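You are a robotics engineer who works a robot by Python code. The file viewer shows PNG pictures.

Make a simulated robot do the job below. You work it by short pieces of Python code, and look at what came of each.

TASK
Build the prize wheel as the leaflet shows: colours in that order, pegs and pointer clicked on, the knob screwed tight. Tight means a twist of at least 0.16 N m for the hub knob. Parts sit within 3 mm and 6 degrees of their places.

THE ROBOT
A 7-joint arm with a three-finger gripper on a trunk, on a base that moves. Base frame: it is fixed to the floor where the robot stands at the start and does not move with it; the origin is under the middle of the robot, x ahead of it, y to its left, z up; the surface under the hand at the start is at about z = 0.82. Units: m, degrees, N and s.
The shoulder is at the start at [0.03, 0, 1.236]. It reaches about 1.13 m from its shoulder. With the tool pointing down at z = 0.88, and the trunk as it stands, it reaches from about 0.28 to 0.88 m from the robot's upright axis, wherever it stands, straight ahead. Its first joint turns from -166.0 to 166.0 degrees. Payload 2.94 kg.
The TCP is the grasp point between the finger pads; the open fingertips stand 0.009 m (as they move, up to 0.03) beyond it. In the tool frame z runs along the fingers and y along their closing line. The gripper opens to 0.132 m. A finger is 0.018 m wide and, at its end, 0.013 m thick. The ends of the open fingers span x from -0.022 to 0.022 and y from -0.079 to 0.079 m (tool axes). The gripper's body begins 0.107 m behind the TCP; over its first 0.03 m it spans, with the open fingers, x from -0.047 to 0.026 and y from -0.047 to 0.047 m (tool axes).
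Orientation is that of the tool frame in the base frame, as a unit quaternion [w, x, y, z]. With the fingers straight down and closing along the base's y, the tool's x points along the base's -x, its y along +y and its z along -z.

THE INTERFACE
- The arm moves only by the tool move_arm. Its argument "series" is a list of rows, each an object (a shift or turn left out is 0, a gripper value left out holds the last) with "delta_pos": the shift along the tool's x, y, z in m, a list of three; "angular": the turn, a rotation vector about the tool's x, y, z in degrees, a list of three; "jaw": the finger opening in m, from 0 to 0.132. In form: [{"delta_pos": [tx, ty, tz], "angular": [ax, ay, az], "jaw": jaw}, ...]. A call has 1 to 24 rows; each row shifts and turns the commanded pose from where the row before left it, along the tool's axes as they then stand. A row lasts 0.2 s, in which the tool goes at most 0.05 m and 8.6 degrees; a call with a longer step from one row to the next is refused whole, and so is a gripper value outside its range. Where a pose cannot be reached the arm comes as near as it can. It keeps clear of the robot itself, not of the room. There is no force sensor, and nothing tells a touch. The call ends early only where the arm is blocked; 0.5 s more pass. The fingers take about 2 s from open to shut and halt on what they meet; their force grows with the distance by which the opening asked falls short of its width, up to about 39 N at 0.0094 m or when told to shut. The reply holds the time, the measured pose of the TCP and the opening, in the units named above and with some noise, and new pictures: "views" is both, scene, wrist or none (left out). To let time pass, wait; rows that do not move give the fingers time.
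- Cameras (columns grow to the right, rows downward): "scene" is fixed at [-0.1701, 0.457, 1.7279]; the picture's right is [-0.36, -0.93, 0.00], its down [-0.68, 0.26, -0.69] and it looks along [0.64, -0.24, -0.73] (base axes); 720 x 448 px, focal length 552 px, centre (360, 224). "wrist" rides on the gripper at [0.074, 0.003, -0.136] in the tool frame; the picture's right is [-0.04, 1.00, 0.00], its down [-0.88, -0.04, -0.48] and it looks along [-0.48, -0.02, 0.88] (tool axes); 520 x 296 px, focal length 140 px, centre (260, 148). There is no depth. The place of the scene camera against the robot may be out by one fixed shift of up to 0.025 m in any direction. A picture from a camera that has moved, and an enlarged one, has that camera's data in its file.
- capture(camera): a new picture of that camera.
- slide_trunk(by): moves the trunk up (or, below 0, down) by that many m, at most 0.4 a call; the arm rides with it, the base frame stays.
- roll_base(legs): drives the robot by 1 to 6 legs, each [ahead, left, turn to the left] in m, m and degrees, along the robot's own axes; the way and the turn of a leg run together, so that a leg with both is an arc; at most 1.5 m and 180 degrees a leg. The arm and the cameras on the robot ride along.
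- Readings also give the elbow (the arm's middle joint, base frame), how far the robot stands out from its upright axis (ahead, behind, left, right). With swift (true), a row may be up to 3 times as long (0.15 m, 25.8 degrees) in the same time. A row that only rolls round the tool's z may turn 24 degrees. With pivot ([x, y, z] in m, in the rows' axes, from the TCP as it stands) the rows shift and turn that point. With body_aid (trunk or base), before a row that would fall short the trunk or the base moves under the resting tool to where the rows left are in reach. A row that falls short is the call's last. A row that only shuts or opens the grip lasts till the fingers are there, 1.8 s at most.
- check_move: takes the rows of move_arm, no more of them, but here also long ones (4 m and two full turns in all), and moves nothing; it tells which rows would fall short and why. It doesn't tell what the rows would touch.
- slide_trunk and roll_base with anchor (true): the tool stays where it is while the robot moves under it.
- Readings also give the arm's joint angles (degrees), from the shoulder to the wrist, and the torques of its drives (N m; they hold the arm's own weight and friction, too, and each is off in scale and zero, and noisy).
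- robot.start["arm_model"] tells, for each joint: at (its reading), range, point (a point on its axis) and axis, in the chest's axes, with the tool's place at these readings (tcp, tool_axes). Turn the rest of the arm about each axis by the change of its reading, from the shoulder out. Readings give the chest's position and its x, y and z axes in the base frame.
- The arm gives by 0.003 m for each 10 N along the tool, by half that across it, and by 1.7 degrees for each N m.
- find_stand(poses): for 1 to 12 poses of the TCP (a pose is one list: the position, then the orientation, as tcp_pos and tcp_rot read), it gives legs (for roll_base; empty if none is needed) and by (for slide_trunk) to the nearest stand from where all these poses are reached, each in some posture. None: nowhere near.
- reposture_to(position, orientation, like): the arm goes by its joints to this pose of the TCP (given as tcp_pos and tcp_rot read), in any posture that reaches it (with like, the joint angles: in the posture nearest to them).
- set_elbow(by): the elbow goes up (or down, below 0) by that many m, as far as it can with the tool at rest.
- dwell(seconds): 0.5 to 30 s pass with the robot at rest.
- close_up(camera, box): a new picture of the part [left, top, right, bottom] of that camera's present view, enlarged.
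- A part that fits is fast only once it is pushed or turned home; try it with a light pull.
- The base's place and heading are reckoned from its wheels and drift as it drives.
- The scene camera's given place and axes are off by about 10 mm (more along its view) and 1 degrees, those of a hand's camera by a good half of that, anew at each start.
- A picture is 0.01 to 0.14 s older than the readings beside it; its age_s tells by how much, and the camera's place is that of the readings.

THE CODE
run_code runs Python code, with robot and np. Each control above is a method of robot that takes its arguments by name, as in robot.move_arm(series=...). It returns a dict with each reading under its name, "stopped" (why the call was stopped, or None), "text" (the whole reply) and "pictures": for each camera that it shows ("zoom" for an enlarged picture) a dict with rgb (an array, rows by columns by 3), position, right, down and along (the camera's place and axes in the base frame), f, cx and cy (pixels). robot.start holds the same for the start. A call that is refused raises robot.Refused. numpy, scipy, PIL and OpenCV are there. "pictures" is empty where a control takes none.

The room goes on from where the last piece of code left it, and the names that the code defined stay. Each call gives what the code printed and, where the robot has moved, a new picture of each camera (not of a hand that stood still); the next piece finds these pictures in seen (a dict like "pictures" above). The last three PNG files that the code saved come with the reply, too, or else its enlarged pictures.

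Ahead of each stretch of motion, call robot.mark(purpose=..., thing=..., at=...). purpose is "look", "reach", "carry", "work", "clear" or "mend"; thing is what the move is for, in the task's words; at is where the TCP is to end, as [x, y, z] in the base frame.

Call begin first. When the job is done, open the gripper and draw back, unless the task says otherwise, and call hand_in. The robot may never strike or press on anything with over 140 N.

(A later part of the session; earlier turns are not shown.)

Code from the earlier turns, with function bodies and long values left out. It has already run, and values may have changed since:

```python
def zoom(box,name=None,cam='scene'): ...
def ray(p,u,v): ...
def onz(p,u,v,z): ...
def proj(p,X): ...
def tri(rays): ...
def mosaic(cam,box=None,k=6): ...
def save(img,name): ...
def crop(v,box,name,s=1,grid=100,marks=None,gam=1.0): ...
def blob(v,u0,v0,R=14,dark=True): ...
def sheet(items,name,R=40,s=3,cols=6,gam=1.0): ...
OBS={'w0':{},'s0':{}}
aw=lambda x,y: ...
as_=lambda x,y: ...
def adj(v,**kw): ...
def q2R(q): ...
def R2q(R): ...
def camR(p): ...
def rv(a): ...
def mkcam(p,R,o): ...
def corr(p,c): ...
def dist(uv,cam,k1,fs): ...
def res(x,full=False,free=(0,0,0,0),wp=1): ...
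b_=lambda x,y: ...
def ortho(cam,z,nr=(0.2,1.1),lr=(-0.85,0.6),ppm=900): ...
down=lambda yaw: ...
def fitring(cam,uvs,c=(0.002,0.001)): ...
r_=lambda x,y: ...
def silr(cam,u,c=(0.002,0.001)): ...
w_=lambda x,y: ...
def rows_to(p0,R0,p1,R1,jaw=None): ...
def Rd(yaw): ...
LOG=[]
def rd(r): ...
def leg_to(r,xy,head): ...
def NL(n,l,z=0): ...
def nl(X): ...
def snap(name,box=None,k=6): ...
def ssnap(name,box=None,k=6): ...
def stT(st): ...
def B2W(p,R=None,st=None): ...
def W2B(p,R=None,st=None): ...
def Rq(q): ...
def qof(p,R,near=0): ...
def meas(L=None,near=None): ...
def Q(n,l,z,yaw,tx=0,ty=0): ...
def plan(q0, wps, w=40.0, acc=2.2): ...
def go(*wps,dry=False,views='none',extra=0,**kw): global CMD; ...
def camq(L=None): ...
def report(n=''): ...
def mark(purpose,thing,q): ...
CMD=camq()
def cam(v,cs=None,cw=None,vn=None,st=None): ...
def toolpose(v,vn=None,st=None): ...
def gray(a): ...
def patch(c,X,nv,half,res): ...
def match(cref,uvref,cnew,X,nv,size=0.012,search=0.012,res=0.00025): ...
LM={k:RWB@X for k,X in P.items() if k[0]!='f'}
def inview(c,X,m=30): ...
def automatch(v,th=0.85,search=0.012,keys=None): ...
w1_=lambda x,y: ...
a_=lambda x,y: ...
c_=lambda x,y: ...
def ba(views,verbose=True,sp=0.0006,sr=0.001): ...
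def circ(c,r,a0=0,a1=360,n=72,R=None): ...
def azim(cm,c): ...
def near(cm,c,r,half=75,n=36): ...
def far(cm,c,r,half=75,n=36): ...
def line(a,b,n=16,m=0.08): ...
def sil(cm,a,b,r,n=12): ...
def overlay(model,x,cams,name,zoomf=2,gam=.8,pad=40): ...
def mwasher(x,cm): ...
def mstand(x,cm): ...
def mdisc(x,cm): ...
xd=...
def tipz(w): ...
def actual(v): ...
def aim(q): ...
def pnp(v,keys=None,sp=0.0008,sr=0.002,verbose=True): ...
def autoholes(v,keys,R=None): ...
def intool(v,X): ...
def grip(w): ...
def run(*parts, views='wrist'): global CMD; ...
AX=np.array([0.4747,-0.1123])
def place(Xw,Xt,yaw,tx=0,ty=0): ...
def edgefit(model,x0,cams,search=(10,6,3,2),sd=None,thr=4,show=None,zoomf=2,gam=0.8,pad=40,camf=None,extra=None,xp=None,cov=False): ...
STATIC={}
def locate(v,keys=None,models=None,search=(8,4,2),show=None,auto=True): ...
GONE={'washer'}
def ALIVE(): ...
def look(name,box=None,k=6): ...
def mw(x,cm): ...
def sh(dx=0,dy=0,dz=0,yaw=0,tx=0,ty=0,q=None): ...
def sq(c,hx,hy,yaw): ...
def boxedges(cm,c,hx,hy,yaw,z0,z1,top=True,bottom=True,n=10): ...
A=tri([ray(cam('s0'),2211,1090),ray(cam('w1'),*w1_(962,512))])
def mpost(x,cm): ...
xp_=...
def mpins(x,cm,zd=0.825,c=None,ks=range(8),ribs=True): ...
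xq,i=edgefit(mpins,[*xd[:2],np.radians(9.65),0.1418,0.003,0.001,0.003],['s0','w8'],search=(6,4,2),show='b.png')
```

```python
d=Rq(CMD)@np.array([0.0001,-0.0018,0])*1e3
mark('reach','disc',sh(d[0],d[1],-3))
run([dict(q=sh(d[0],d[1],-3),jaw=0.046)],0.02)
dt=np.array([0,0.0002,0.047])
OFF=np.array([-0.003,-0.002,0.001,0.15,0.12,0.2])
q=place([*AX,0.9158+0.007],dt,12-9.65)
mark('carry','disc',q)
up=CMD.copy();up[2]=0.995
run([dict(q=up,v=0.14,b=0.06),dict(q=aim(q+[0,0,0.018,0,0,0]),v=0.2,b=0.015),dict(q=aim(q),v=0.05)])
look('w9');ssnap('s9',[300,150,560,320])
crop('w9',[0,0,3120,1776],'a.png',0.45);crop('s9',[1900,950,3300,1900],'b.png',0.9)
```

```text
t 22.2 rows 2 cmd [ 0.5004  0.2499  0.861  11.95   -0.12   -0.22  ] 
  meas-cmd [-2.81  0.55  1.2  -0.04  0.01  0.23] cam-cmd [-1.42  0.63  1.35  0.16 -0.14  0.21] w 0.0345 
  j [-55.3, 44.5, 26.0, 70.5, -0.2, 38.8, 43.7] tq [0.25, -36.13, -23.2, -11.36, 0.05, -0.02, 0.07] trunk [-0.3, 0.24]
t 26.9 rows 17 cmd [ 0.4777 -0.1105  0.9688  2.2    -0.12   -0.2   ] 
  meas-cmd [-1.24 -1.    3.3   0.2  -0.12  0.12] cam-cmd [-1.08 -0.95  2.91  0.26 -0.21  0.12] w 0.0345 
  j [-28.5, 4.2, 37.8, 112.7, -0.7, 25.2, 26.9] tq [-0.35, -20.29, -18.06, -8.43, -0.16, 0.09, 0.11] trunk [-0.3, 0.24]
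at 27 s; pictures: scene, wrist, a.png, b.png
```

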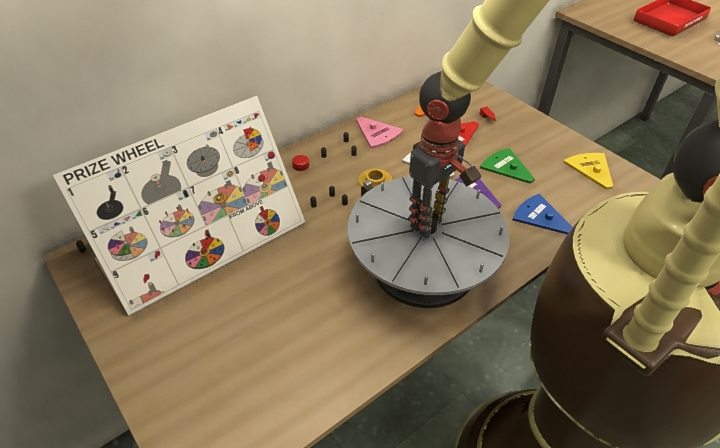

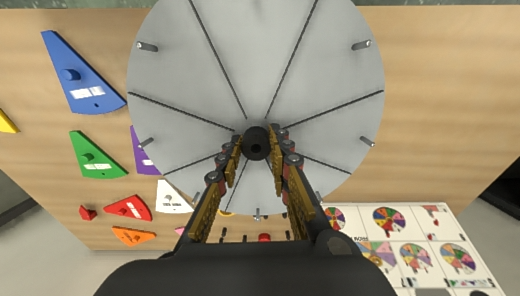

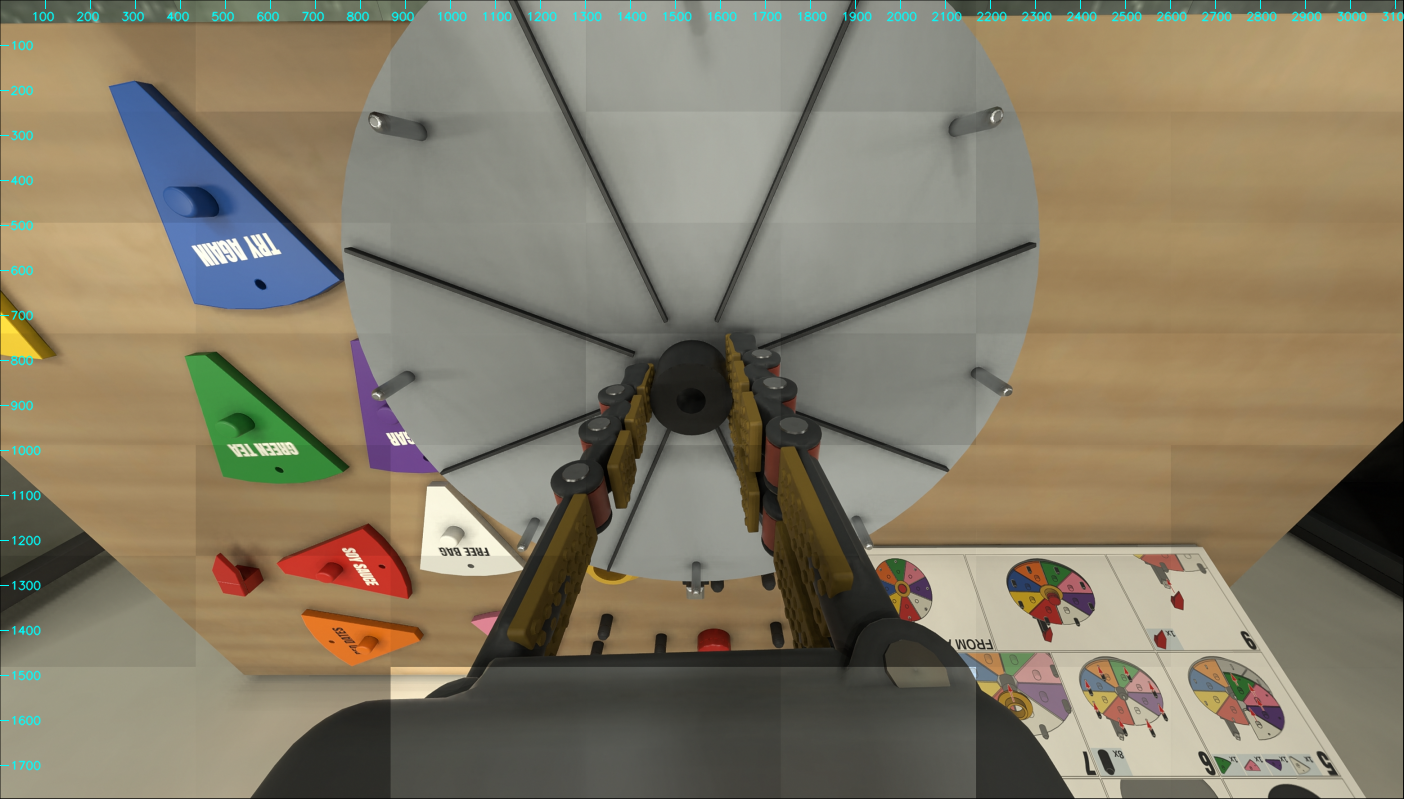

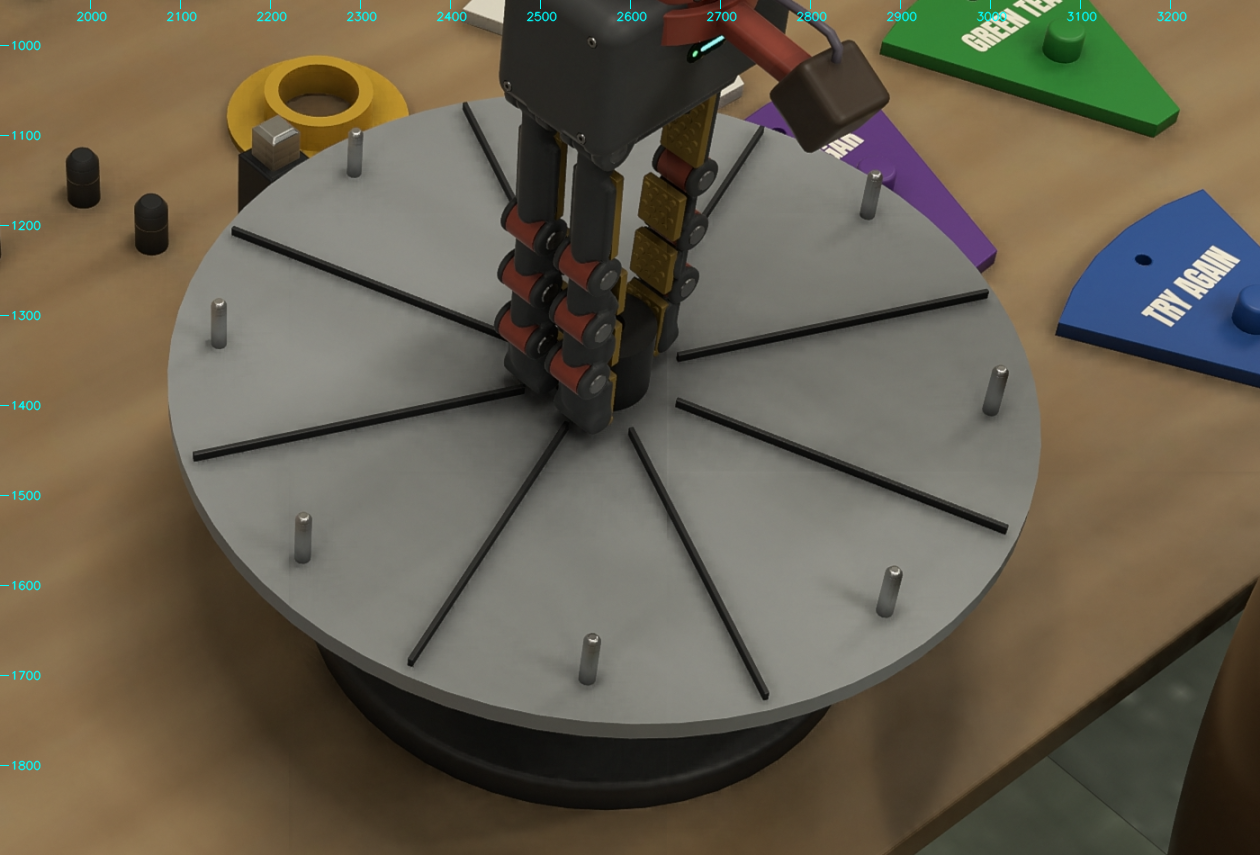

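```python
STATIC.pop('disc0');GONE|={'dp%d'%i for i in range(8)}|{'dhub'}
def discpose(x): return np.array(x[:3]),rv([x[4],x[5],0])@rv([0,0,x[3]])
def mdisc6(x,cm,pins=True,ribs=range(8),rim=True,hub=True):
    o,R=discpose(x);lc=dict(position=R.T@(cm['position']-o));out=[]
    if rim: out+=[circ([0,0,0],0.1598,n=120)]
    if hub: out+=[circ([0,0,0.028],0.0062,n=20),far(lc,[0,0,0.028],0.0179,60,12)]
    for k in range(8):
        a=k*np.pi/4;p_=0.1419*np.array([np.cos(a),np.sin(a)])
        if pins: out+=sil(lc,[*p_,0.010],[*p_,0.018],0.0029,n=6)
        if k in ribs:
            a+=np.pi/8;u=np.array([np.cos(a),np.sin(a),0]);e=np.array([-u[1],u[0],0]);s=np.sign(cs_ref(cm,o,R)@e)
            out+=[line(u*.04+s*e*.0009,u*.15+s*e*.0009,10),line(u*.04-s*e*.0009+[0,0,.0037],u*.15-s*e*.0009+[0,0,.0037],10)]
    return [p_@R.T+o for p_ in out]
def cs_ref(cm,o,R): return R.T@(cm['position']-o)
def fitdisc(views,x0,sd=(.01,.01,.01,.05,.03,.03),search=(16,8,4,2),show='a.png',**kw):
    x,i=edgefit(lambda x,cm:mdisc6(x,cm,**kw),x0,views,sd=sd,search=search,show=show,cov=True)
    o,R=discpose(x);b=o-R[:,2]*0.008
    print(views,'disc top',x[:3],'yaw/tilt',np.degrees(x[3:]).round(2),i,'\n    bottom off axle mm',((b[:2]-AX)*1e3).round(2),'z %.4f'%b[2]);return x
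autoholes('w9',['h_blue','h_green','h_white','h_red','h_orange'])
locate('w9',models=[])
o,R=toolpose('w9');x0=np.r_[o+R@[0,0,0.039],0,0,0]
fitdisc(['w9'],x0,show=None);fitdisc(['s9'],x0,show=None);xD=fitdisc(['w9','s9'],x0)
```

```text
w9 17 pts rms 0.18  
   corr [-0.34  0.25  0.3 ] [ 0.053  0.043 -0.023] actual-cmd [-1.52 -0.6   3.16  0.24 -0.16  0.16]
['w9'] disc top [ 0.4767 -0.1107  0.9343] yaw/tilt [ 0.13 -0.14 -0.1 ] edges 343/408 med|r| 0.22 sd [0.02 0.02 0.03 0.14 0.28 0.34] 
    bottom off axle mm [1.98 1.63] z 0.9263
['s9'] disc top [ 0.4767 -0.111   0.9342] yaw/tilt [ 0.15 -0.14 -0.1 ] edges 357/408 med|r| 0.14 sd [0.12 0.14 0.19 0.28 0.54 0.55] 
    bottom off axle mm [2.04 1.31] z 0.9262
['w9', 's9'] disc top [ 0.4766 -0.1107  0.9343] yaw/tilt [ 0.14 -0.11 -0.09] edges 697/816 med|r| 0.29 sd [0.02 0.02 0.03 0.13 0.25 0.29] 
    bottom off axle mm [1.95 1.56] z 0.9263
at 27 s; pictures: a.png
```

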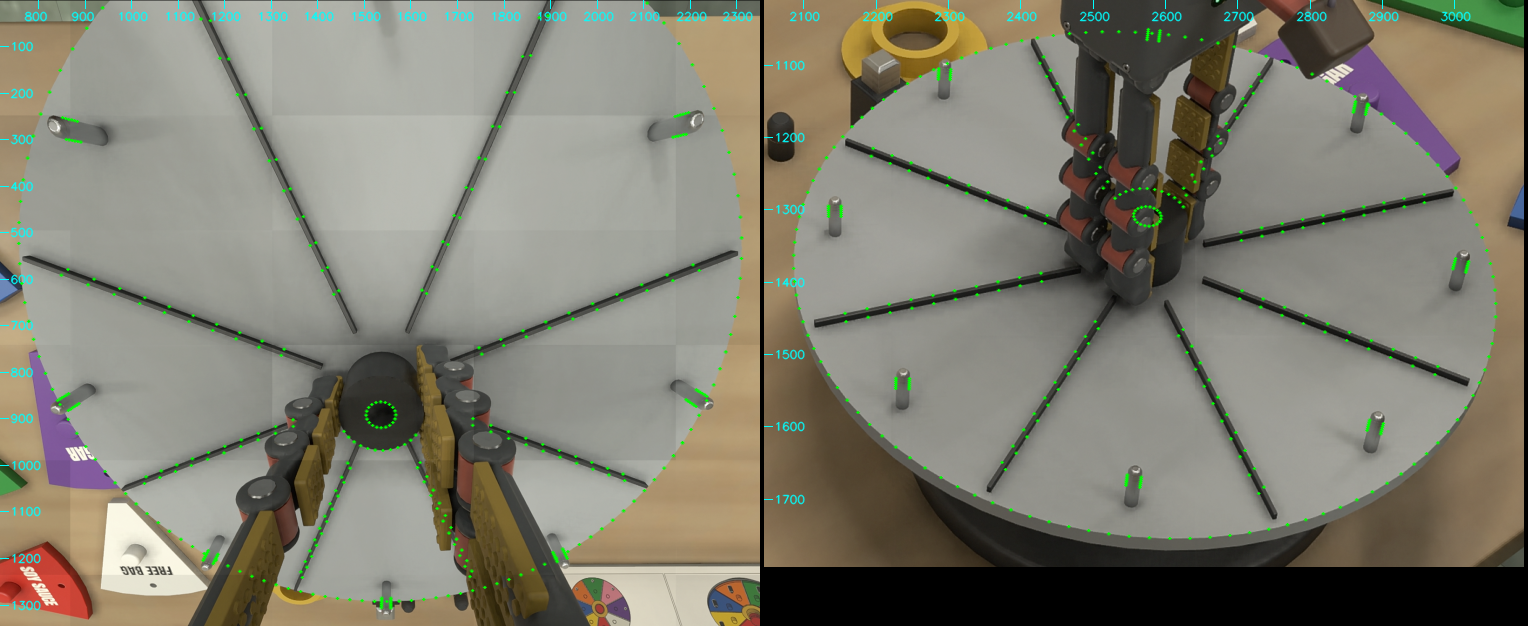

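```python
mark('carry','disc',sh(-2,-1.45,-19))
run([dict(q=sh(-2,-1.45,-7),v=0.04,b=0.003),dict(q=sh(-2,-1.45,-19),v=0.04)])
ssnap('s10',[335,170,520,305])
xD=fitdisc(['s10'],xD+[-.002,-.0015,-.019,0,0,0],show=None)
```

```text
t 28.0 rows 3 cmd [ 0.4757 -0.1119  0.9498  2.2    -0.12   -0.2   ] 
  meas-cmd [-2.02 -0.05  1.9   0.2  -0.12  0.12] cam-cmd [-1.77  1.19  1.78  0.32 -0.08  0.14] w 0.0345 
  j [-28.6, 5.8, 39.2, 112.2, -0.7, 22.6, 27.0] tq [0.33, -20.15, -17.7, -7.84, 0.13, 0.06, 0.01] trunk [-0.3, 0.24]
['s10'] disc top [ 0.4742 -0.1117  0.9149] yaw/tilt [ 0.16 -0.14 -0.1 ] edges 345/408 med|r| 0.14 sd [0.12 0.14 0.2  0.28 0.56 0.56] 
    bottom off axle mm [-0.46  0.58] z 0.9069
at 28 s; pictures: scene, wrist, 511_zoom.png, 512_zoom.png, 513_zoom.png
```

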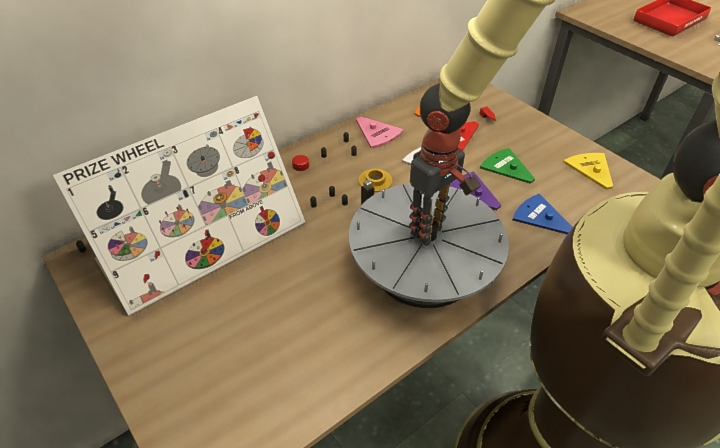

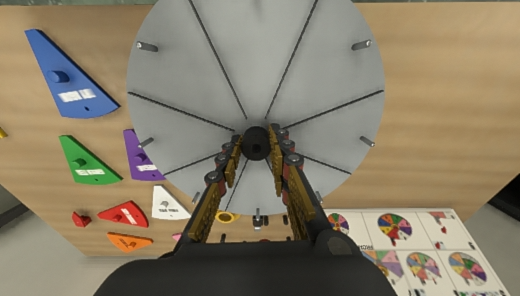

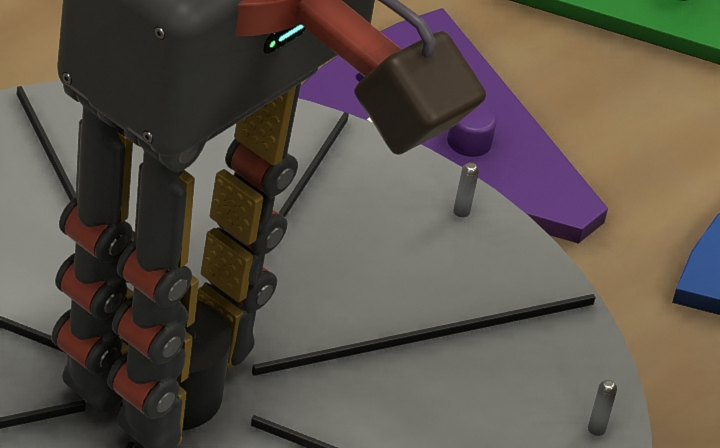

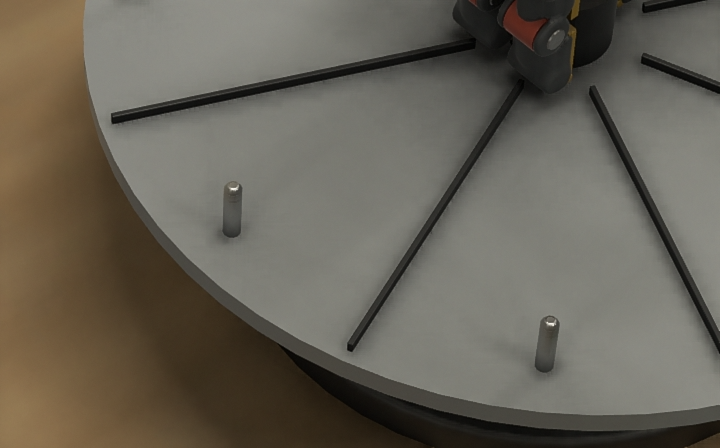

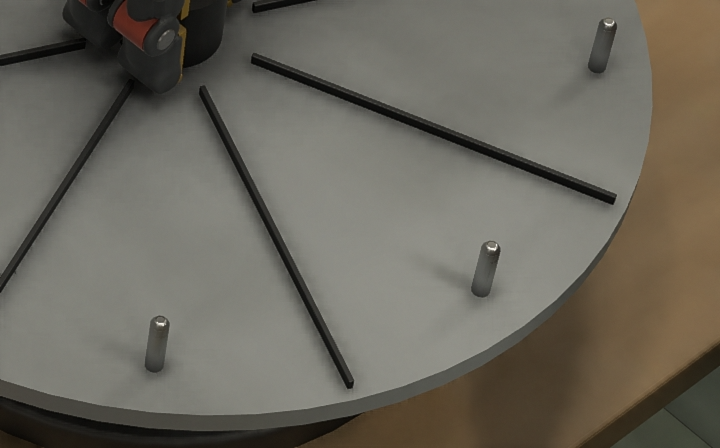

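```python
def quiet():
    save(np.zeros((2,2,3),np.uint8),'z.png')
mark('carry','disc',sh(0.4,-0.7,-12))
run([dict(q=sh(0.4,-0.7,-1.5),v=0.02,b=0.001),dict(q=sh(0.4,-0.7,-12),v=0.025)])
ssnap('s11',[335,170,520,305])
xD=fitdisc(['s11'],xD+[0.0004,-.0006,-.012,0,0,0],show=None);quiet()
```

```text
t 29.0 rows 3 cmd [ 0.4761 -0.1126  0.9378  2.2    -0.12   -0.2   ] 
  meas-cmd [-0.42 -1.34  1.6   0.2  -0.33  0.26] cam-cmd [-0.24  1.02  1.57  0.32 -0.14  0.3 ] w 0.0345 
  j [-28.4, 7.2, 39.9, 111.5, -0.7, 21.4, 26.8] tq [0.9, -21.02, -18.99, -8.2, 0.02, -0.32, -0.01] trunk [-0.3, 0.24]
['s11'] disc top [ 0.4752 -0.1125  0.9025] yaw/tilt [ 0.15 -0.19  0.14] edges 346/408 med|r| 0.13 sd [0.12 0.14 0.2  0.29 0.57 0.57] 
    bottom off axle mm [ 0.51 -0.26] z 0.8945
at 29 s; pictures: scene, wrist
```

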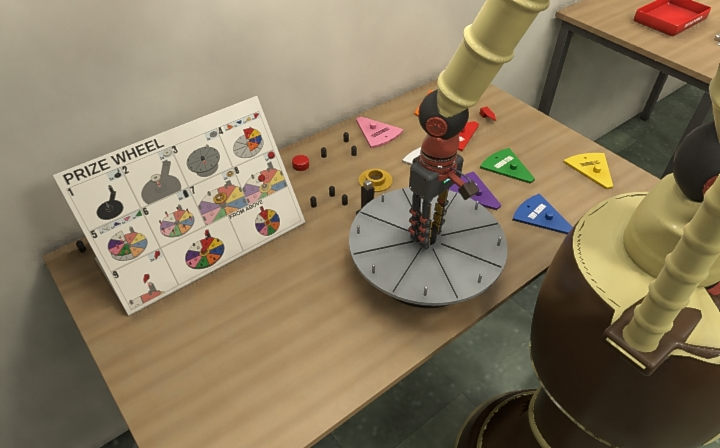

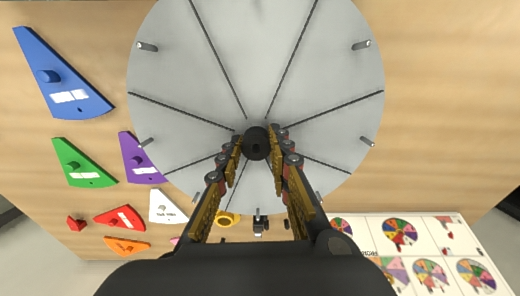

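```python
mark('carry','disc',sh(-0.4,0.2,-28.5))
run([dict(q=sh(-0.4,0.2,-28.5),v=0.04)])
ssnap('s12',[335,180,520,315])
xD=fitdisc(['s12'],xD+[-0.0004,.0002,-.0275,0,0,0],show=None)
WG=dict(Ro=0.158,xi=0.026,g=0.0015,xk=0.085,rk=0.009,hk=0.014,rh=0.0034)
def wedge_local(lc,G,knob=True,bottom=True):
    h=np.pi/8;xa=G['g']/np.sin(h);Ro=G['Ro'];t=-xa*np.cos(h)+np.sqrt(Ro**2-(xa*np.sin(h))**2)
    co=np.array([xa+t*np.cos(h),t*np.sin(h),0]);ci=np.array([G['xi'],(G['xi']-xa)*np.tan(h),0]);m=np.array([1,-1,1]);am=np.degrees(np.arctan2(co[1],co[0]))-1.5
    out=[line(ci,co,30),line(ci*m,co*m,30),line(ci,ci*m,6,0.2),circ([0,0,0],Ro,-am,am,30),circ([0.142,0,0],G['rh'],n=16)]
    if knob:
        c=np.array([G['xk'],0,0]);out+=[near(lc,c,G['rk'],70,12),far(lc,c+[0,0,G['hk']],G['rk']-.0004,60,10)]
    return out
def mwedge(x,cm,G=None,knob=True):
    # x: hole position(3), yaw, tilt(2)
    R=rv([x[4],x[5],0])@rv([0,0,x[3]]);o=np.array(x[:3])-R@[0.142,0,0];lc=dict(position=R.T@(cm['position']-o))
    return [p_@R.T+o for p_ in wedge_local(lc,G or WG,knob)]
ks=list(WG)
x,i=edgefit(lambda x,cm:mwedge(np.r_[x[:4],0,0],cm,dict(zip(ks,x[4:]))),np.r_[LM['h_white'],0,list(WG.values())],['s0','w1','w2','w3'],search=(24,16,8,4,2),show='a.png',sd=[1e-4,1e-4,1e-4,.1]+[.01]*7)
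print(x[:4],dict(zip(ks,x[4:].round(4))),i)
```

```text
t 30.1 rows 4 cmd [ 0.4757 -0.1124  0.9093  2.2    -0.12   -0.2   ] 
  meas-cmd [-1.16 -1.18  2.9   0.2  -0.12  0.12] cam-cmd [-0.75 -1.68  3.46  0.39 -0.01  0.07] w 0.0345 
  j [-28.3, 9.7, 41.9, 110.3, -0.5, 17.7, 26.5] tq [1.42, -21.16, -16.7, -4.85, -0.22, 0.39, 0.02] trunk [-0.3, 0.24]
['s12'] disc top [ 0.4749 -0.113   0.875 ] yaw/tilt [ 0.17  0.03 -0.09] edges 351/408 med|r| 0.14 sd [0.13 0.14 0.21 0.29 0.62 0.6 ] 
    bottom off axle mm [ 0.17 -0.65] z 0.8670
[ 0.7621 -0.3656  0.8249 -0.0044] {'Ro': np.float64(0.1586), 'xi': np.float64(0.026), 'g': np.float64(0.0021), 'xk': np.float64(0.088), 'rk': np.float64(0.0089), 'hk': np.float64(0.0128), 'rh': np.float64(0.0036)} edges 487/536 med|r| 0.19
at 30 s; pictures: scene, wrist
```

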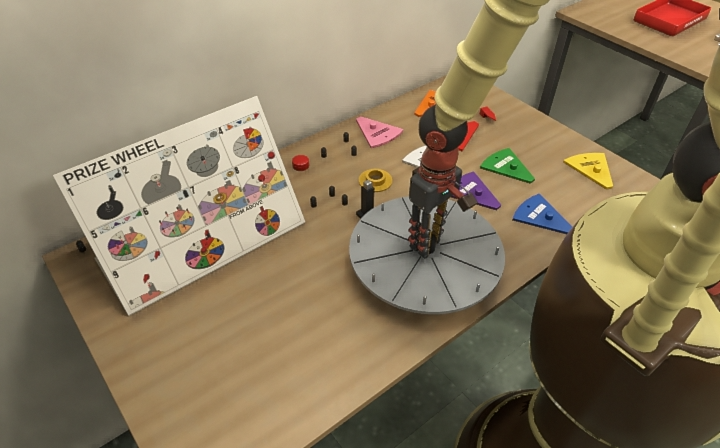

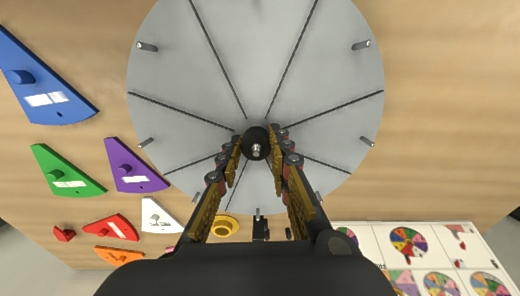

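```python
WG=dict(zip(ks,x[4:]))
ssnap('s13',[400,80,520,154])
WP={}
for k,a,vs in(('blue',5,['s0','w0','w4']),('yellow',-22,['s0','w0','w1']),('purple',4,['s0','w1','w4']),('green',0,['s0','w1','w4']),('white',0,['s0','w2','w3']),('red',97,['s1','w1','w2']),('orange',-85,['s1','w1','w2']),('pink',180,['s0','w1','w2'])):
    best=None
    for da in(-4,0,4):
        x,i=edgefit(mwedge,np.r_[LM['h_'+k],np.radians(a+da),0,0],vs,search=(24,12,6,2),sd=[5e-4,5e-4,1e-4,.1,1e-5,1e-5])
        n=int(i.split()[1].split('/')[0])
        if best is None or n>best[0]: best=(n,x,i)
    x=best[1];WP[k]=x;kn=x[:3]-0.054*np.array([np.cos(x[3]),np.sin(x[3]),0]);print(k,x[:3],'yaw %.2f'%np.degrees(x[3]),'knob',kn,best[2])
    STATIC['w_'+k]=(lambda cm,x=x:mwedge(x,cm))
def knobof(x): return x[:3]-(0.142-WG['xk'])*np.array([np.cos(x[3]),np.sin(x[3]),0])
def kn_model(x,cm): return [near(cm,[x[0],x[1],0.825],x[3],70,14),circ([x[0],x[1],x[2]],x[4],n=24)]+sil(cm,[x[0],x[1],0.826],[x[0],x[1],0.836],x[3],6)
x,i=edgefit(kn_model,[*knobof(WP['white'])[:2],0.839,0.009,0.008],['s0','w2','w3'],search=(6,4,2),thr=1.5,show='a.png',zoomf=3,gam=1.5,pad=15);print(x,i)
kn=knobof(WP['orange']);q=Q(kn[0],kn[1],0.857,25)
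for dz in(0,0.04,0.08): go(dict(q=sh(0,0,60)),dict(q=q+[0,0,dz,0,0,0]),dry=True)
```

```text
blue [ 0.4544 -0.4272  0.8249] yaw 8.22 knob [ 0.401  -0.4349  0.8249] edges 369/402 med|r| 0.22
yellow [ 0.4834 -0.6875  0.825 ] yaw -23.55 knob [ 0.4339 -0.6659  0.825 ] edges 389/402 med|r| 0.21
purple [ 0.6121 -0.3612  0.825 ] yaw 5.69 knob [ 0.5584 -0.3665  0.825 ] edges 379/402 med|r| 0.23
green [ 0.6253 -0.5061  0.8247] yaw 2.50 knob [ 0.5714 -0.5085  0.8247] edges 383/402 med|r| 0.23
white [ 0.7621 -0.3656  0.8249] yaw -0.25 knob [ 0.7081 -0.3653  0.8249] edges 353/402 med|r| 0.17
red [ 0.7627 -0.4652  0.8248] yaw 91.58 knob [ 0.7642 -0.5192  0.8248] edges 384/402 med|r| 0.25
orange [ 0.91   -0.5916  0.8249] yaw -84.87 knob [ 0.9051 -0.5378  0.8249] edges 385/402 med|r| 0.18
pink [ 0.8703 -0.3379  0.8249] yaw 182.11 knob [ 0.9243 -0.3359  0.8249] edges 379/402 med|r| 0.13
[ 0.7083 -0.3653  0.8373  0.0089  0.0086] edges 133/150 med|r| 0.30
17 rows: every row is in reach
17 rows: every row is in reach
17 rows: every row is in reach
at 30 s; pictures: scene, wrist, a.png
```

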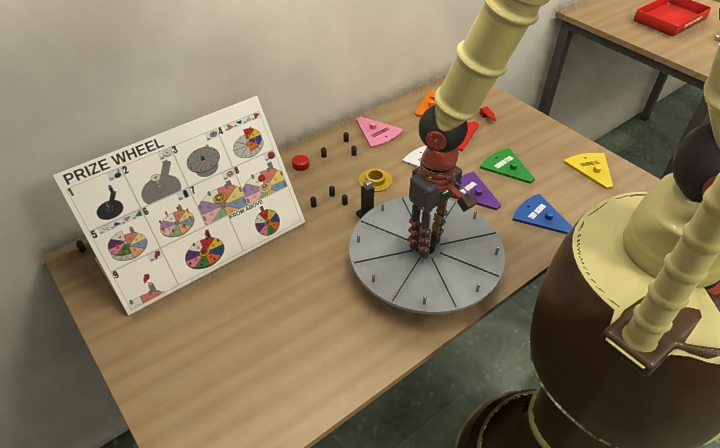

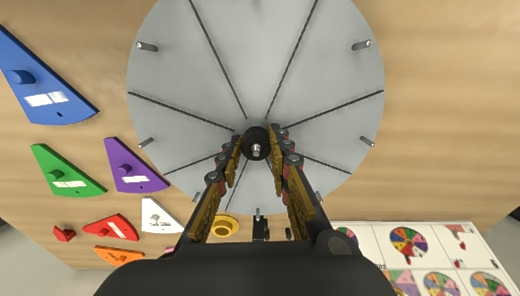

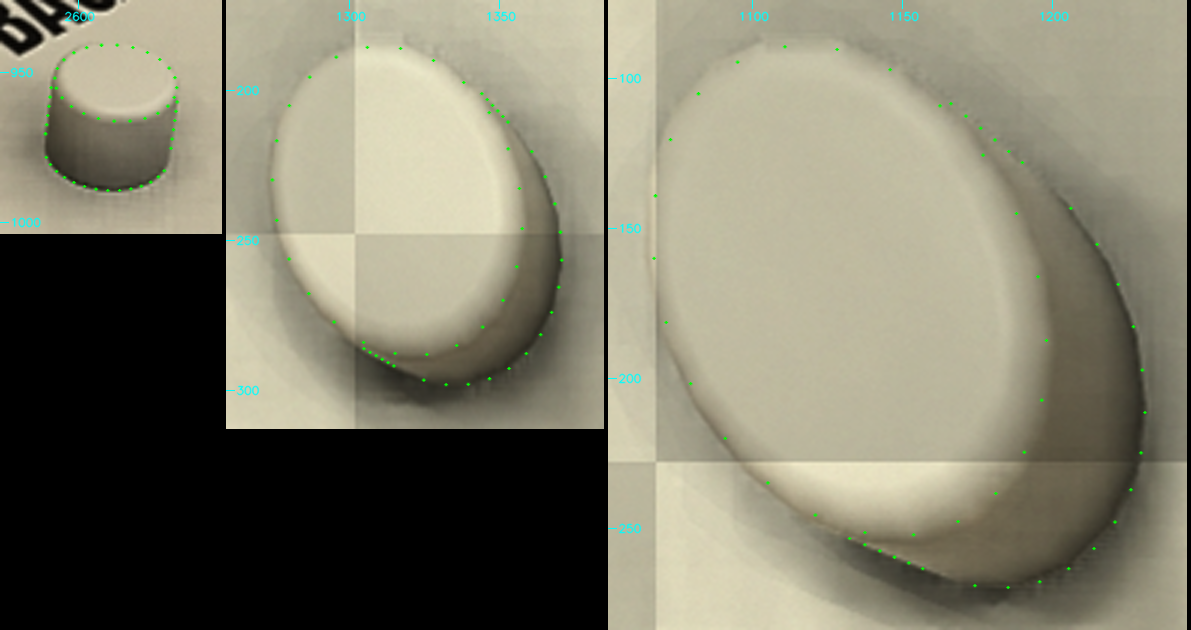

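```python
OFF=np.array([-0.002,-0.0005,0.0015,0.1,0.0,0.2])
mark('clear','disc',sh(0,0,60))
run(0.048)
kn=knobof(WP['orange']);q=Q(kn[0],kn[1],0.860,25)
mark('reach','orange wedge',q)
run([dict(q=sh(0,0,68),v=0.15,b=0.02),dict(q=aim(q+[0,0,0.065,0,0,0]),b=0.04,jaw=0.034),dict(q=aim(q),v=0.08)])
look('w14',[90,0,520,240])
def rel(v,x):
    o,R=toolpose(v);Rw=rv([x[4],x[5],0])@rv([0,0,x[3]]);return R.T@(x[:3]-o),R.T@Rw
A=locate('w14',models=['w_orange','w_red','w_pink','w_white'],show='a.png')
print('knob base in tool',intool('w14',kn))
```

```text
t 30.8 rows 1 cmd [ 0.4757 -0.1124  0.9093  2.2    -0.12   -0.2   ] 
  meas-cmd [-3.9  -2.21  3.4   0.2  -0.12  0.12] cam-cmd [-2.68 -0.89  2.12  0.36  0.    0.11] w 0.0482 
  j [-28.4, 9.8, 41.9, 110.3, -0.7, 17.7, 26.8] tq [-0.31, -19.19, -15.63, -5.93, 0.1, 0.04, -0.03] trunk [-0.3, 0.24]
t 36.3 rows 21 cmd [ 0.9071 -0.5373  0.8585 24.9     0.     -0.2   ] 
  meas-cmd [-0.45 -0.88  2.7   0.03 -0.11  0.19] cam-cmd [-0.75 -0.77  3.07  0.26 -0.11  0.18] w 0.034 
  j [16.2, 70.9, 10.6, 37.8, 0.0, 60.3, -41.1] tq [0.5, -39.53, -23.37, -13.21, 0.03, 0.19, -0.07] trunk [-0.3, 0.24]
w14 3 pts rms 0.74 edges 248/536 med|r| 0.53 sd [0.1  0.07 0.13 0.49 0.3  0.29] 
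   corr [-0.06  0.56 -0.07] [-0.034  0.105  0.047] actual-cmd [-1.08 -0.23  2.87  0.3  -0.14  0.28]
knob base in tool [0.0009 0.0002 0.0364]
at 36 s; pictures: scene, wrist, a.png
```

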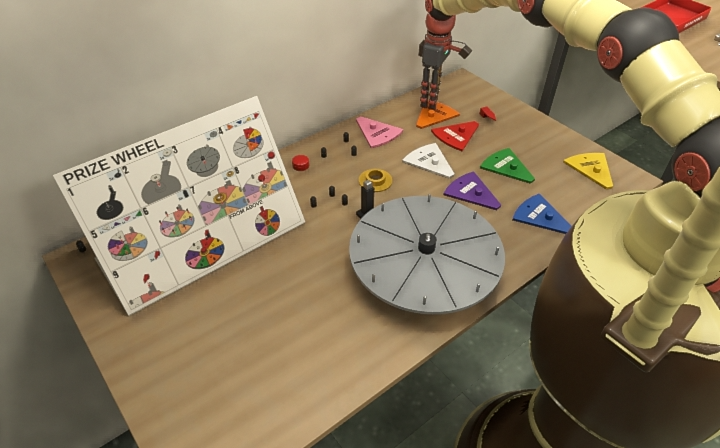

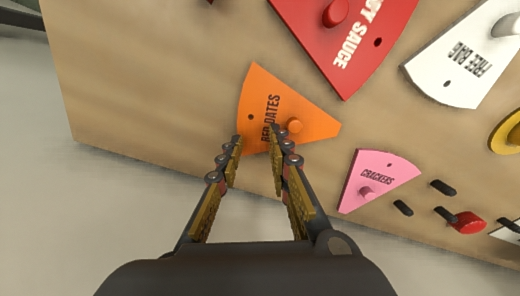

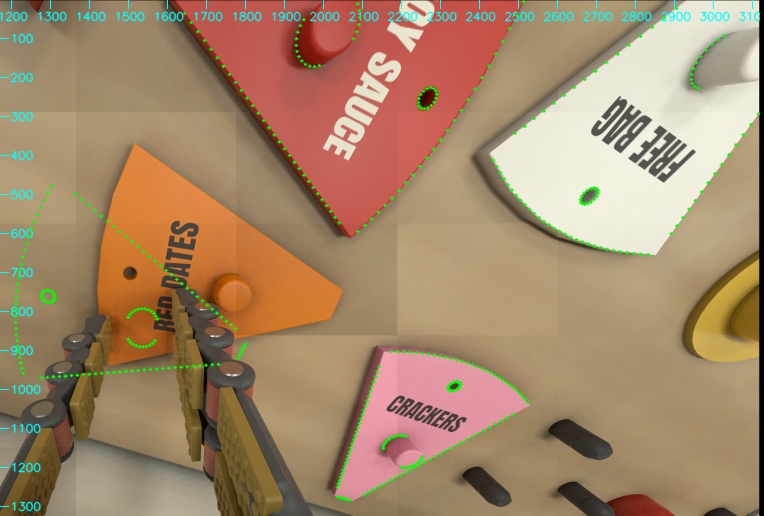

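```python
print(LOG[-1]['text'])
ssnap('s14',[380,40,520,160])
a=crop('s13',[2400,480,3120,924],None,1);b=crop('s14',[2400,480,3120,924],None,1);save(np.hstack([a,b]),'b.png')
OBS['w14'].pop('t_orange',None);GONE.add('orange')
A=locate('w14',models=['w_red','w_pink','w_white'])
h=onz(cam('w14'),1503,701,0.825);k_=onz(cam('w14'),1766,755,0.839);print(h,k_)
x,i=edgefit(mwedge,np.r_[h,np.arctan2(*(h-k_)[1::-1]),0,0],['w14','s14'],search=(24,12,6,2),sd=[.01,.01,.005,.1,.05,.05],show='a.png');print(x[:3],np.degrees(x[3:]),i,knobof(x),knobof(x)-kn)
```

```text
time: 36.3
tcp_pos: [1.0262, -0.2422, 0.8612]
tcp_rot: [0.0, -0.361, 0.932, -0.001]
width: 0.034
joint angles: [16.2, 70.9, 10.6, 37.8, 0.0, 60.3, -41.1]
joint torques: [0.5, -39.53, -23.37, -13.21, 0.03, 0.19, -0.07]
elbow: [0.6367, -0.2534, 1.3008]
joints allow a turn about the tool's z of: [210.0, -130.0]
trunk travel left (down, up): [-0.3, 0.24]
robot x, y, heading: [0.1738, -0.2719, 17.5]
stands out: [0.882, 0.29, 0.271, 0.283]
chest position: [0.1784, -0.2696, 1.2349]
chest axes: [[0.9533, 0.302, -0.0071], [-0.302, 0.9533, 0.0009], [0.007, 0.0013, 1.0]]
w14 3 pts rms 0.70 edges 245/402 med|r| 0.52 sd [0.12 0.08 0.16 0.6  0.3  0.33] 
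   corr [-0.2   0.47 -0.27] [0.008 0.093 0.023] actual-cmd [-1.18 -0.25  2.7   0.28 -0.1   0.27]
[ 0.8808 -0.555   0.825 ] [ 0.8671 -0.5043  0.839 ]
[ 0.8809 -0.5546  0.8248] [-76.4475  -0.0071  -0.3538] edges 226/268 med|r| 0.28 [ 0.8682 -0.5021  0.8248] [-0.0369  0.0357 -0.0001]
at 36 s; pictures: b.png, a.png
```

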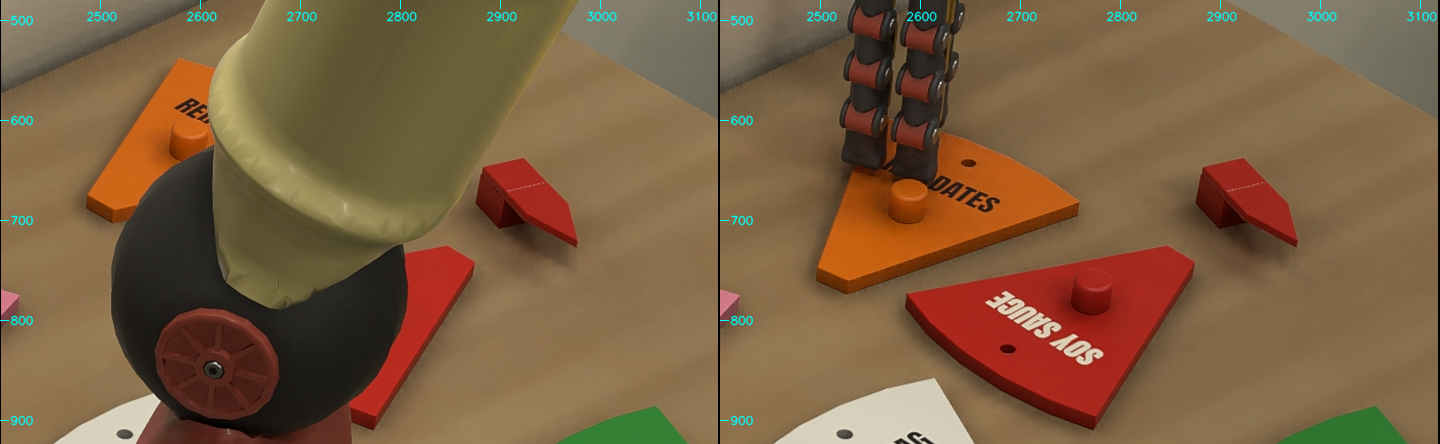

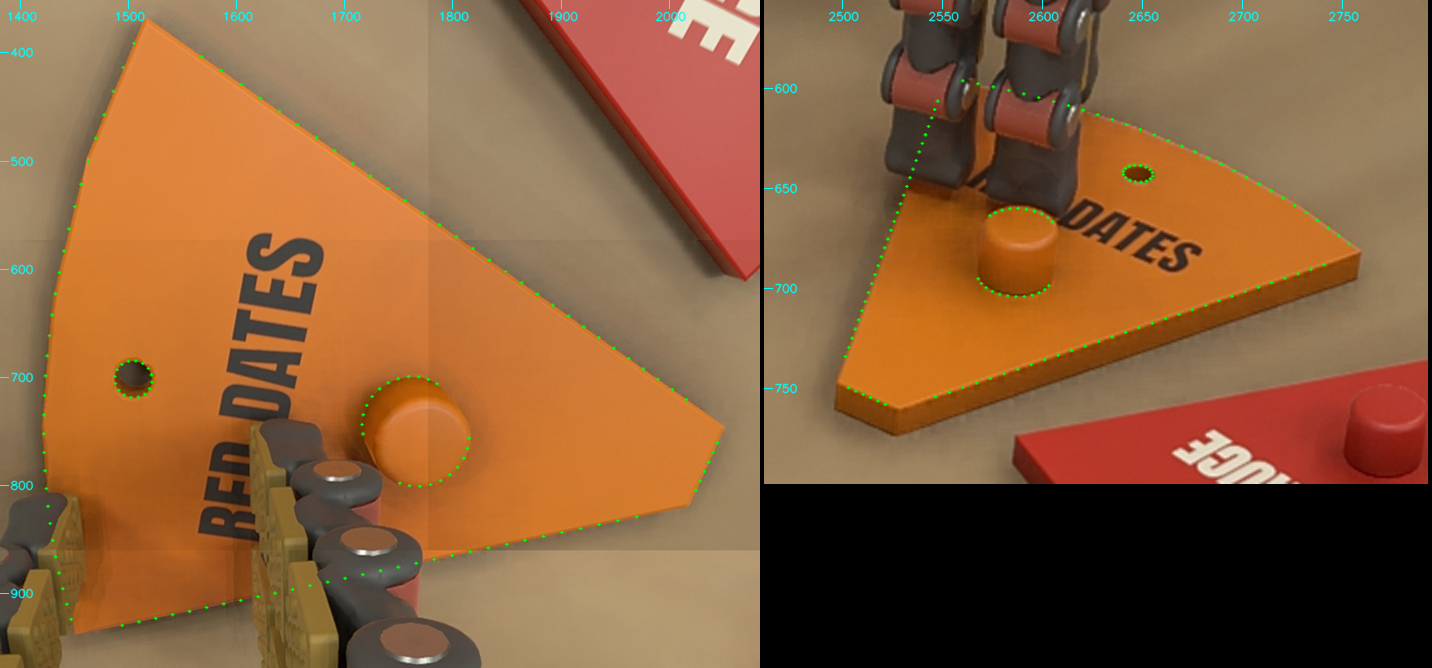

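```python
WP['orange']=x.copy();WP['orange'][4:]=0;WP['orange'][2]=0.8249
STATIC['w_orange']=(lambda cm,x=WP['orange']:mwedge(x,cm))
x,i=edgefit(mwedge,WP['red'],['s14'],search=(8,4,2),sd=[.01,.01,1e-5,.1,1e-5,1e-5]);print('red moved',(x-WP['red'])[:2]*1e3,np.degrees(x[3]-WP['red'][3]),i)
OFF=np.array([-0.0012,-0.0003,0.0027,0.25,-0.1,0.25])
kn=knobof(WP['orange']);q=Q(kn[0],kn[1],0.860,25)
mark('mend','orange wedge',q)
run([dict(q=sh(0,0,26),v=0.08,b=0.008),dict(q=aim(q+[0,0,0.026,0,0,0]),v=0.1,b=0.008),dict(q=aim(q),v=0.06)])
look('w15',[130,20,470,220])
A=locate('w15',models=['w_orange'],show='a.png',auto=False)
print('knob base in tool',intool('w15',kn))
```

```text
red moved [-0.0724  0.0644] -0.041684166805642936 edges 130/134 med|r| 0.25
t 38.3 rows 7 cmd [ 0.8694 -0.5018  0.8573 24.75    0.1    -0.25  ] 
  meas-cmd [-0.07  0.56  1.1  -0.33  0.14  0.04] cam-cmd [ 0.5   1.05  1.29 -0.17  0.18  0.05] w 0.034 
  j [14.5, 60.3, 17.8, 49.6, 0.5, 51.7, -39.2] tq [0.02, -38.13, -23.38, -11.78, 0.0, 0.19, 0.03] trunk [-0.3, 0.24]
w15 0 pts rms 0.00 edges 105/134 med|r| 0.30 sd [0.18 0.23 0.15 1.09 1.08 0.78] 
   corr [-0.73 -0.14  0.41] [0.018 0.017 0.024] actual-cmd [-0.28  0.99  1.69 -0.15  0.2   0.06]
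knob base in tool [ 0.0015 -0.0009  0.0341]
at 38 s; pictures: scene, wrist, a.png
```

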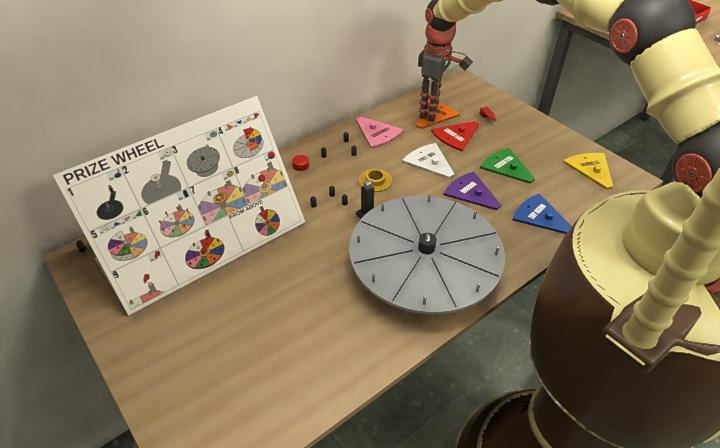

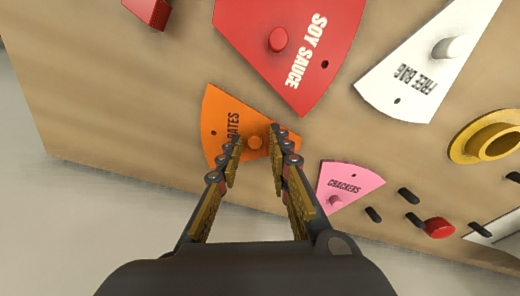

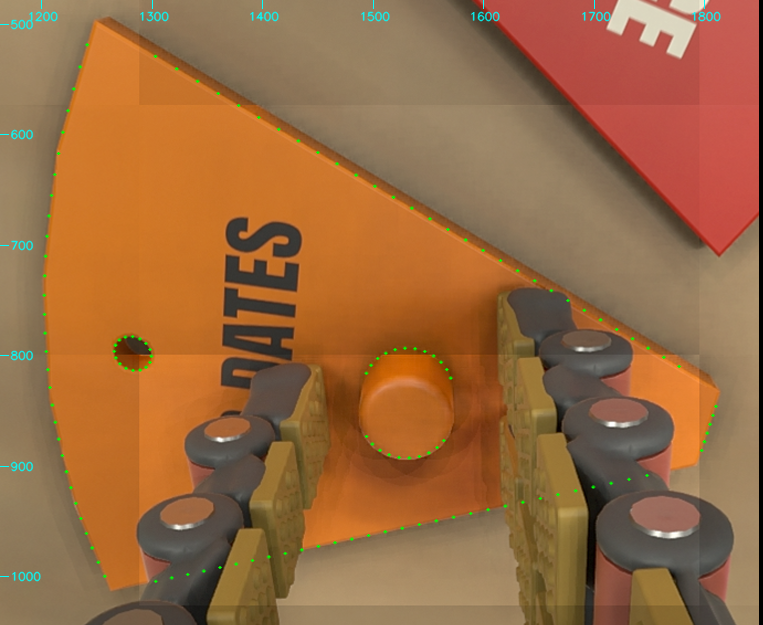

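```python
SLOT=dict(red=0,yellow=-45,blue=-90,orange=-135,green=180,pink=135,purple=90,white=45)
DSD=(.002,.002,.0003,.1,.004,.004)
def wheel(name,**kw):
    global xD
    ssnap(name,[335,185,520,320]);xD=fitdisc([name],xD,sd=DSD,show=None,search=(20,10,4,2),**kw);return xD
wheel('s15')
def pinpos(k,x=None):
    o,R=discpose(xD if x is None else x);a=np.radians(SLOT[k]);return o+R@[0.1419*np.cos(a),0.1419*np.sin(a),0]
def tsh(v,dz=0,**kw):
    d=Rq(CMD)@np.array([v[0],v[1],0.])*1e3;return sh(d[0],d[1],dz,**kw)
def take_wedge(k,v,dyaw=None,via=None):
    kt=intool(v,knobof(WP[k]));A=actual(v)
    g=tsh([kt[0],kt[1]-0.0005],-(kt[2]-0.032)*1e3)
    mark('reach',k+' wedge',g)
    dy=SLOT[k]+np.degrees(xD[3]-WP[k][3]);dy=(dy+180)%360-180 if dyaw is None else (dy-dyaw+180)%360-180+dyaw
    a=np.radians(SLOT[k])+xD[3];kn=np.r_[xD[:2]+WG['xk']*np.array([np.cos(a),np.sin(a)]),0.909]
    q=place(kn,[0,0.0005,0.032],A[3]+dy)
    up=g.copy();up[2]=0.985
    return g,up,q
g,up,q=take_wedge('orange','w15');print(g,q)
run([dict(q=g,jaw=0.025)],0.008)
OFFW=np.array([-0.0015,-0.0008,0.0025,0.1,0.0,0.2]);OFF=OFFW.copy()
up[:2]+=(q[:2]-up[:2])*0.08
mark('carry','orange wedge',q)
run([dict(q=sh(0,0,30),v=0.12,b=0.015),dict(q=up,b=0.06),dict(q=aim(q+[0,0,0.036,0,0,0]),b=0.02),dict(q=aim(q),v=0.06)])
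STATIC.pop('w_orange')
look('w16');ssnap('s16',[335,185,520,320])
crop('w16',[0,0,3120,1776],'a.png',0.45);crop('s16',[2010,1110,3120,1920],'b.png',1.1)
```

```text
['s15'] disc top [ 0.4747 -0.1129  0.8748] yaw/tilt [0.16 0.02 0.03] edges 399/408 med|r| 0.14 sd [0.1  0.12 0.17 0.27 0.53 0.54] 
    bottom off axle mm [-0.01 -0.57] z 0.8668
[ 0.8686 -0.5037  0.8552 24.75    0.1    -0.25  ] [  0.4124  -0.1757   0.941  -33.7859   0.       0.    ]
t 39.3 rows 2 cmd [ 0.8686 -0.5037  0.8552 24.75    0.1    -0.25  ] 
  meas-cmd [-0.59 -0.45  0.98 -0.43  0.15 -0.08] cam-cmd [-0.76  0.68  2.29 -0.26  0.26  0.05] w 0.0173 
  j [14.7, 60.5, 17.8, 49.5, 0.4, 51.7, -39.2] tq [0.05, -36.48, -21.04, -11.09, 0.06, 0.15, -0.03] trunk [-0.3, 0.24]
t 44.4 rows 19 cmd [  0.4139  -0.1749   0.9385 -33.8859   0.      -0.2   ] 
  meas-cmd [-0.93 -1.49  1.7  -0.08  0.21  0.1 ] cam-cmd [ 0.04 -1.41  2.93  0.05  0.2   0.12] w 0.0173 
  j [-23.5, -2.5, 45.2, 121.3, 0.6, 15.6, 57.1] tq [-0.09, -14.77, -13.83, -4.75, -0.03, -0.04, 0.14] trunk [-0.3, 0.24]
at 44 s; pictures: scene, wrist, a.png, b.png
```

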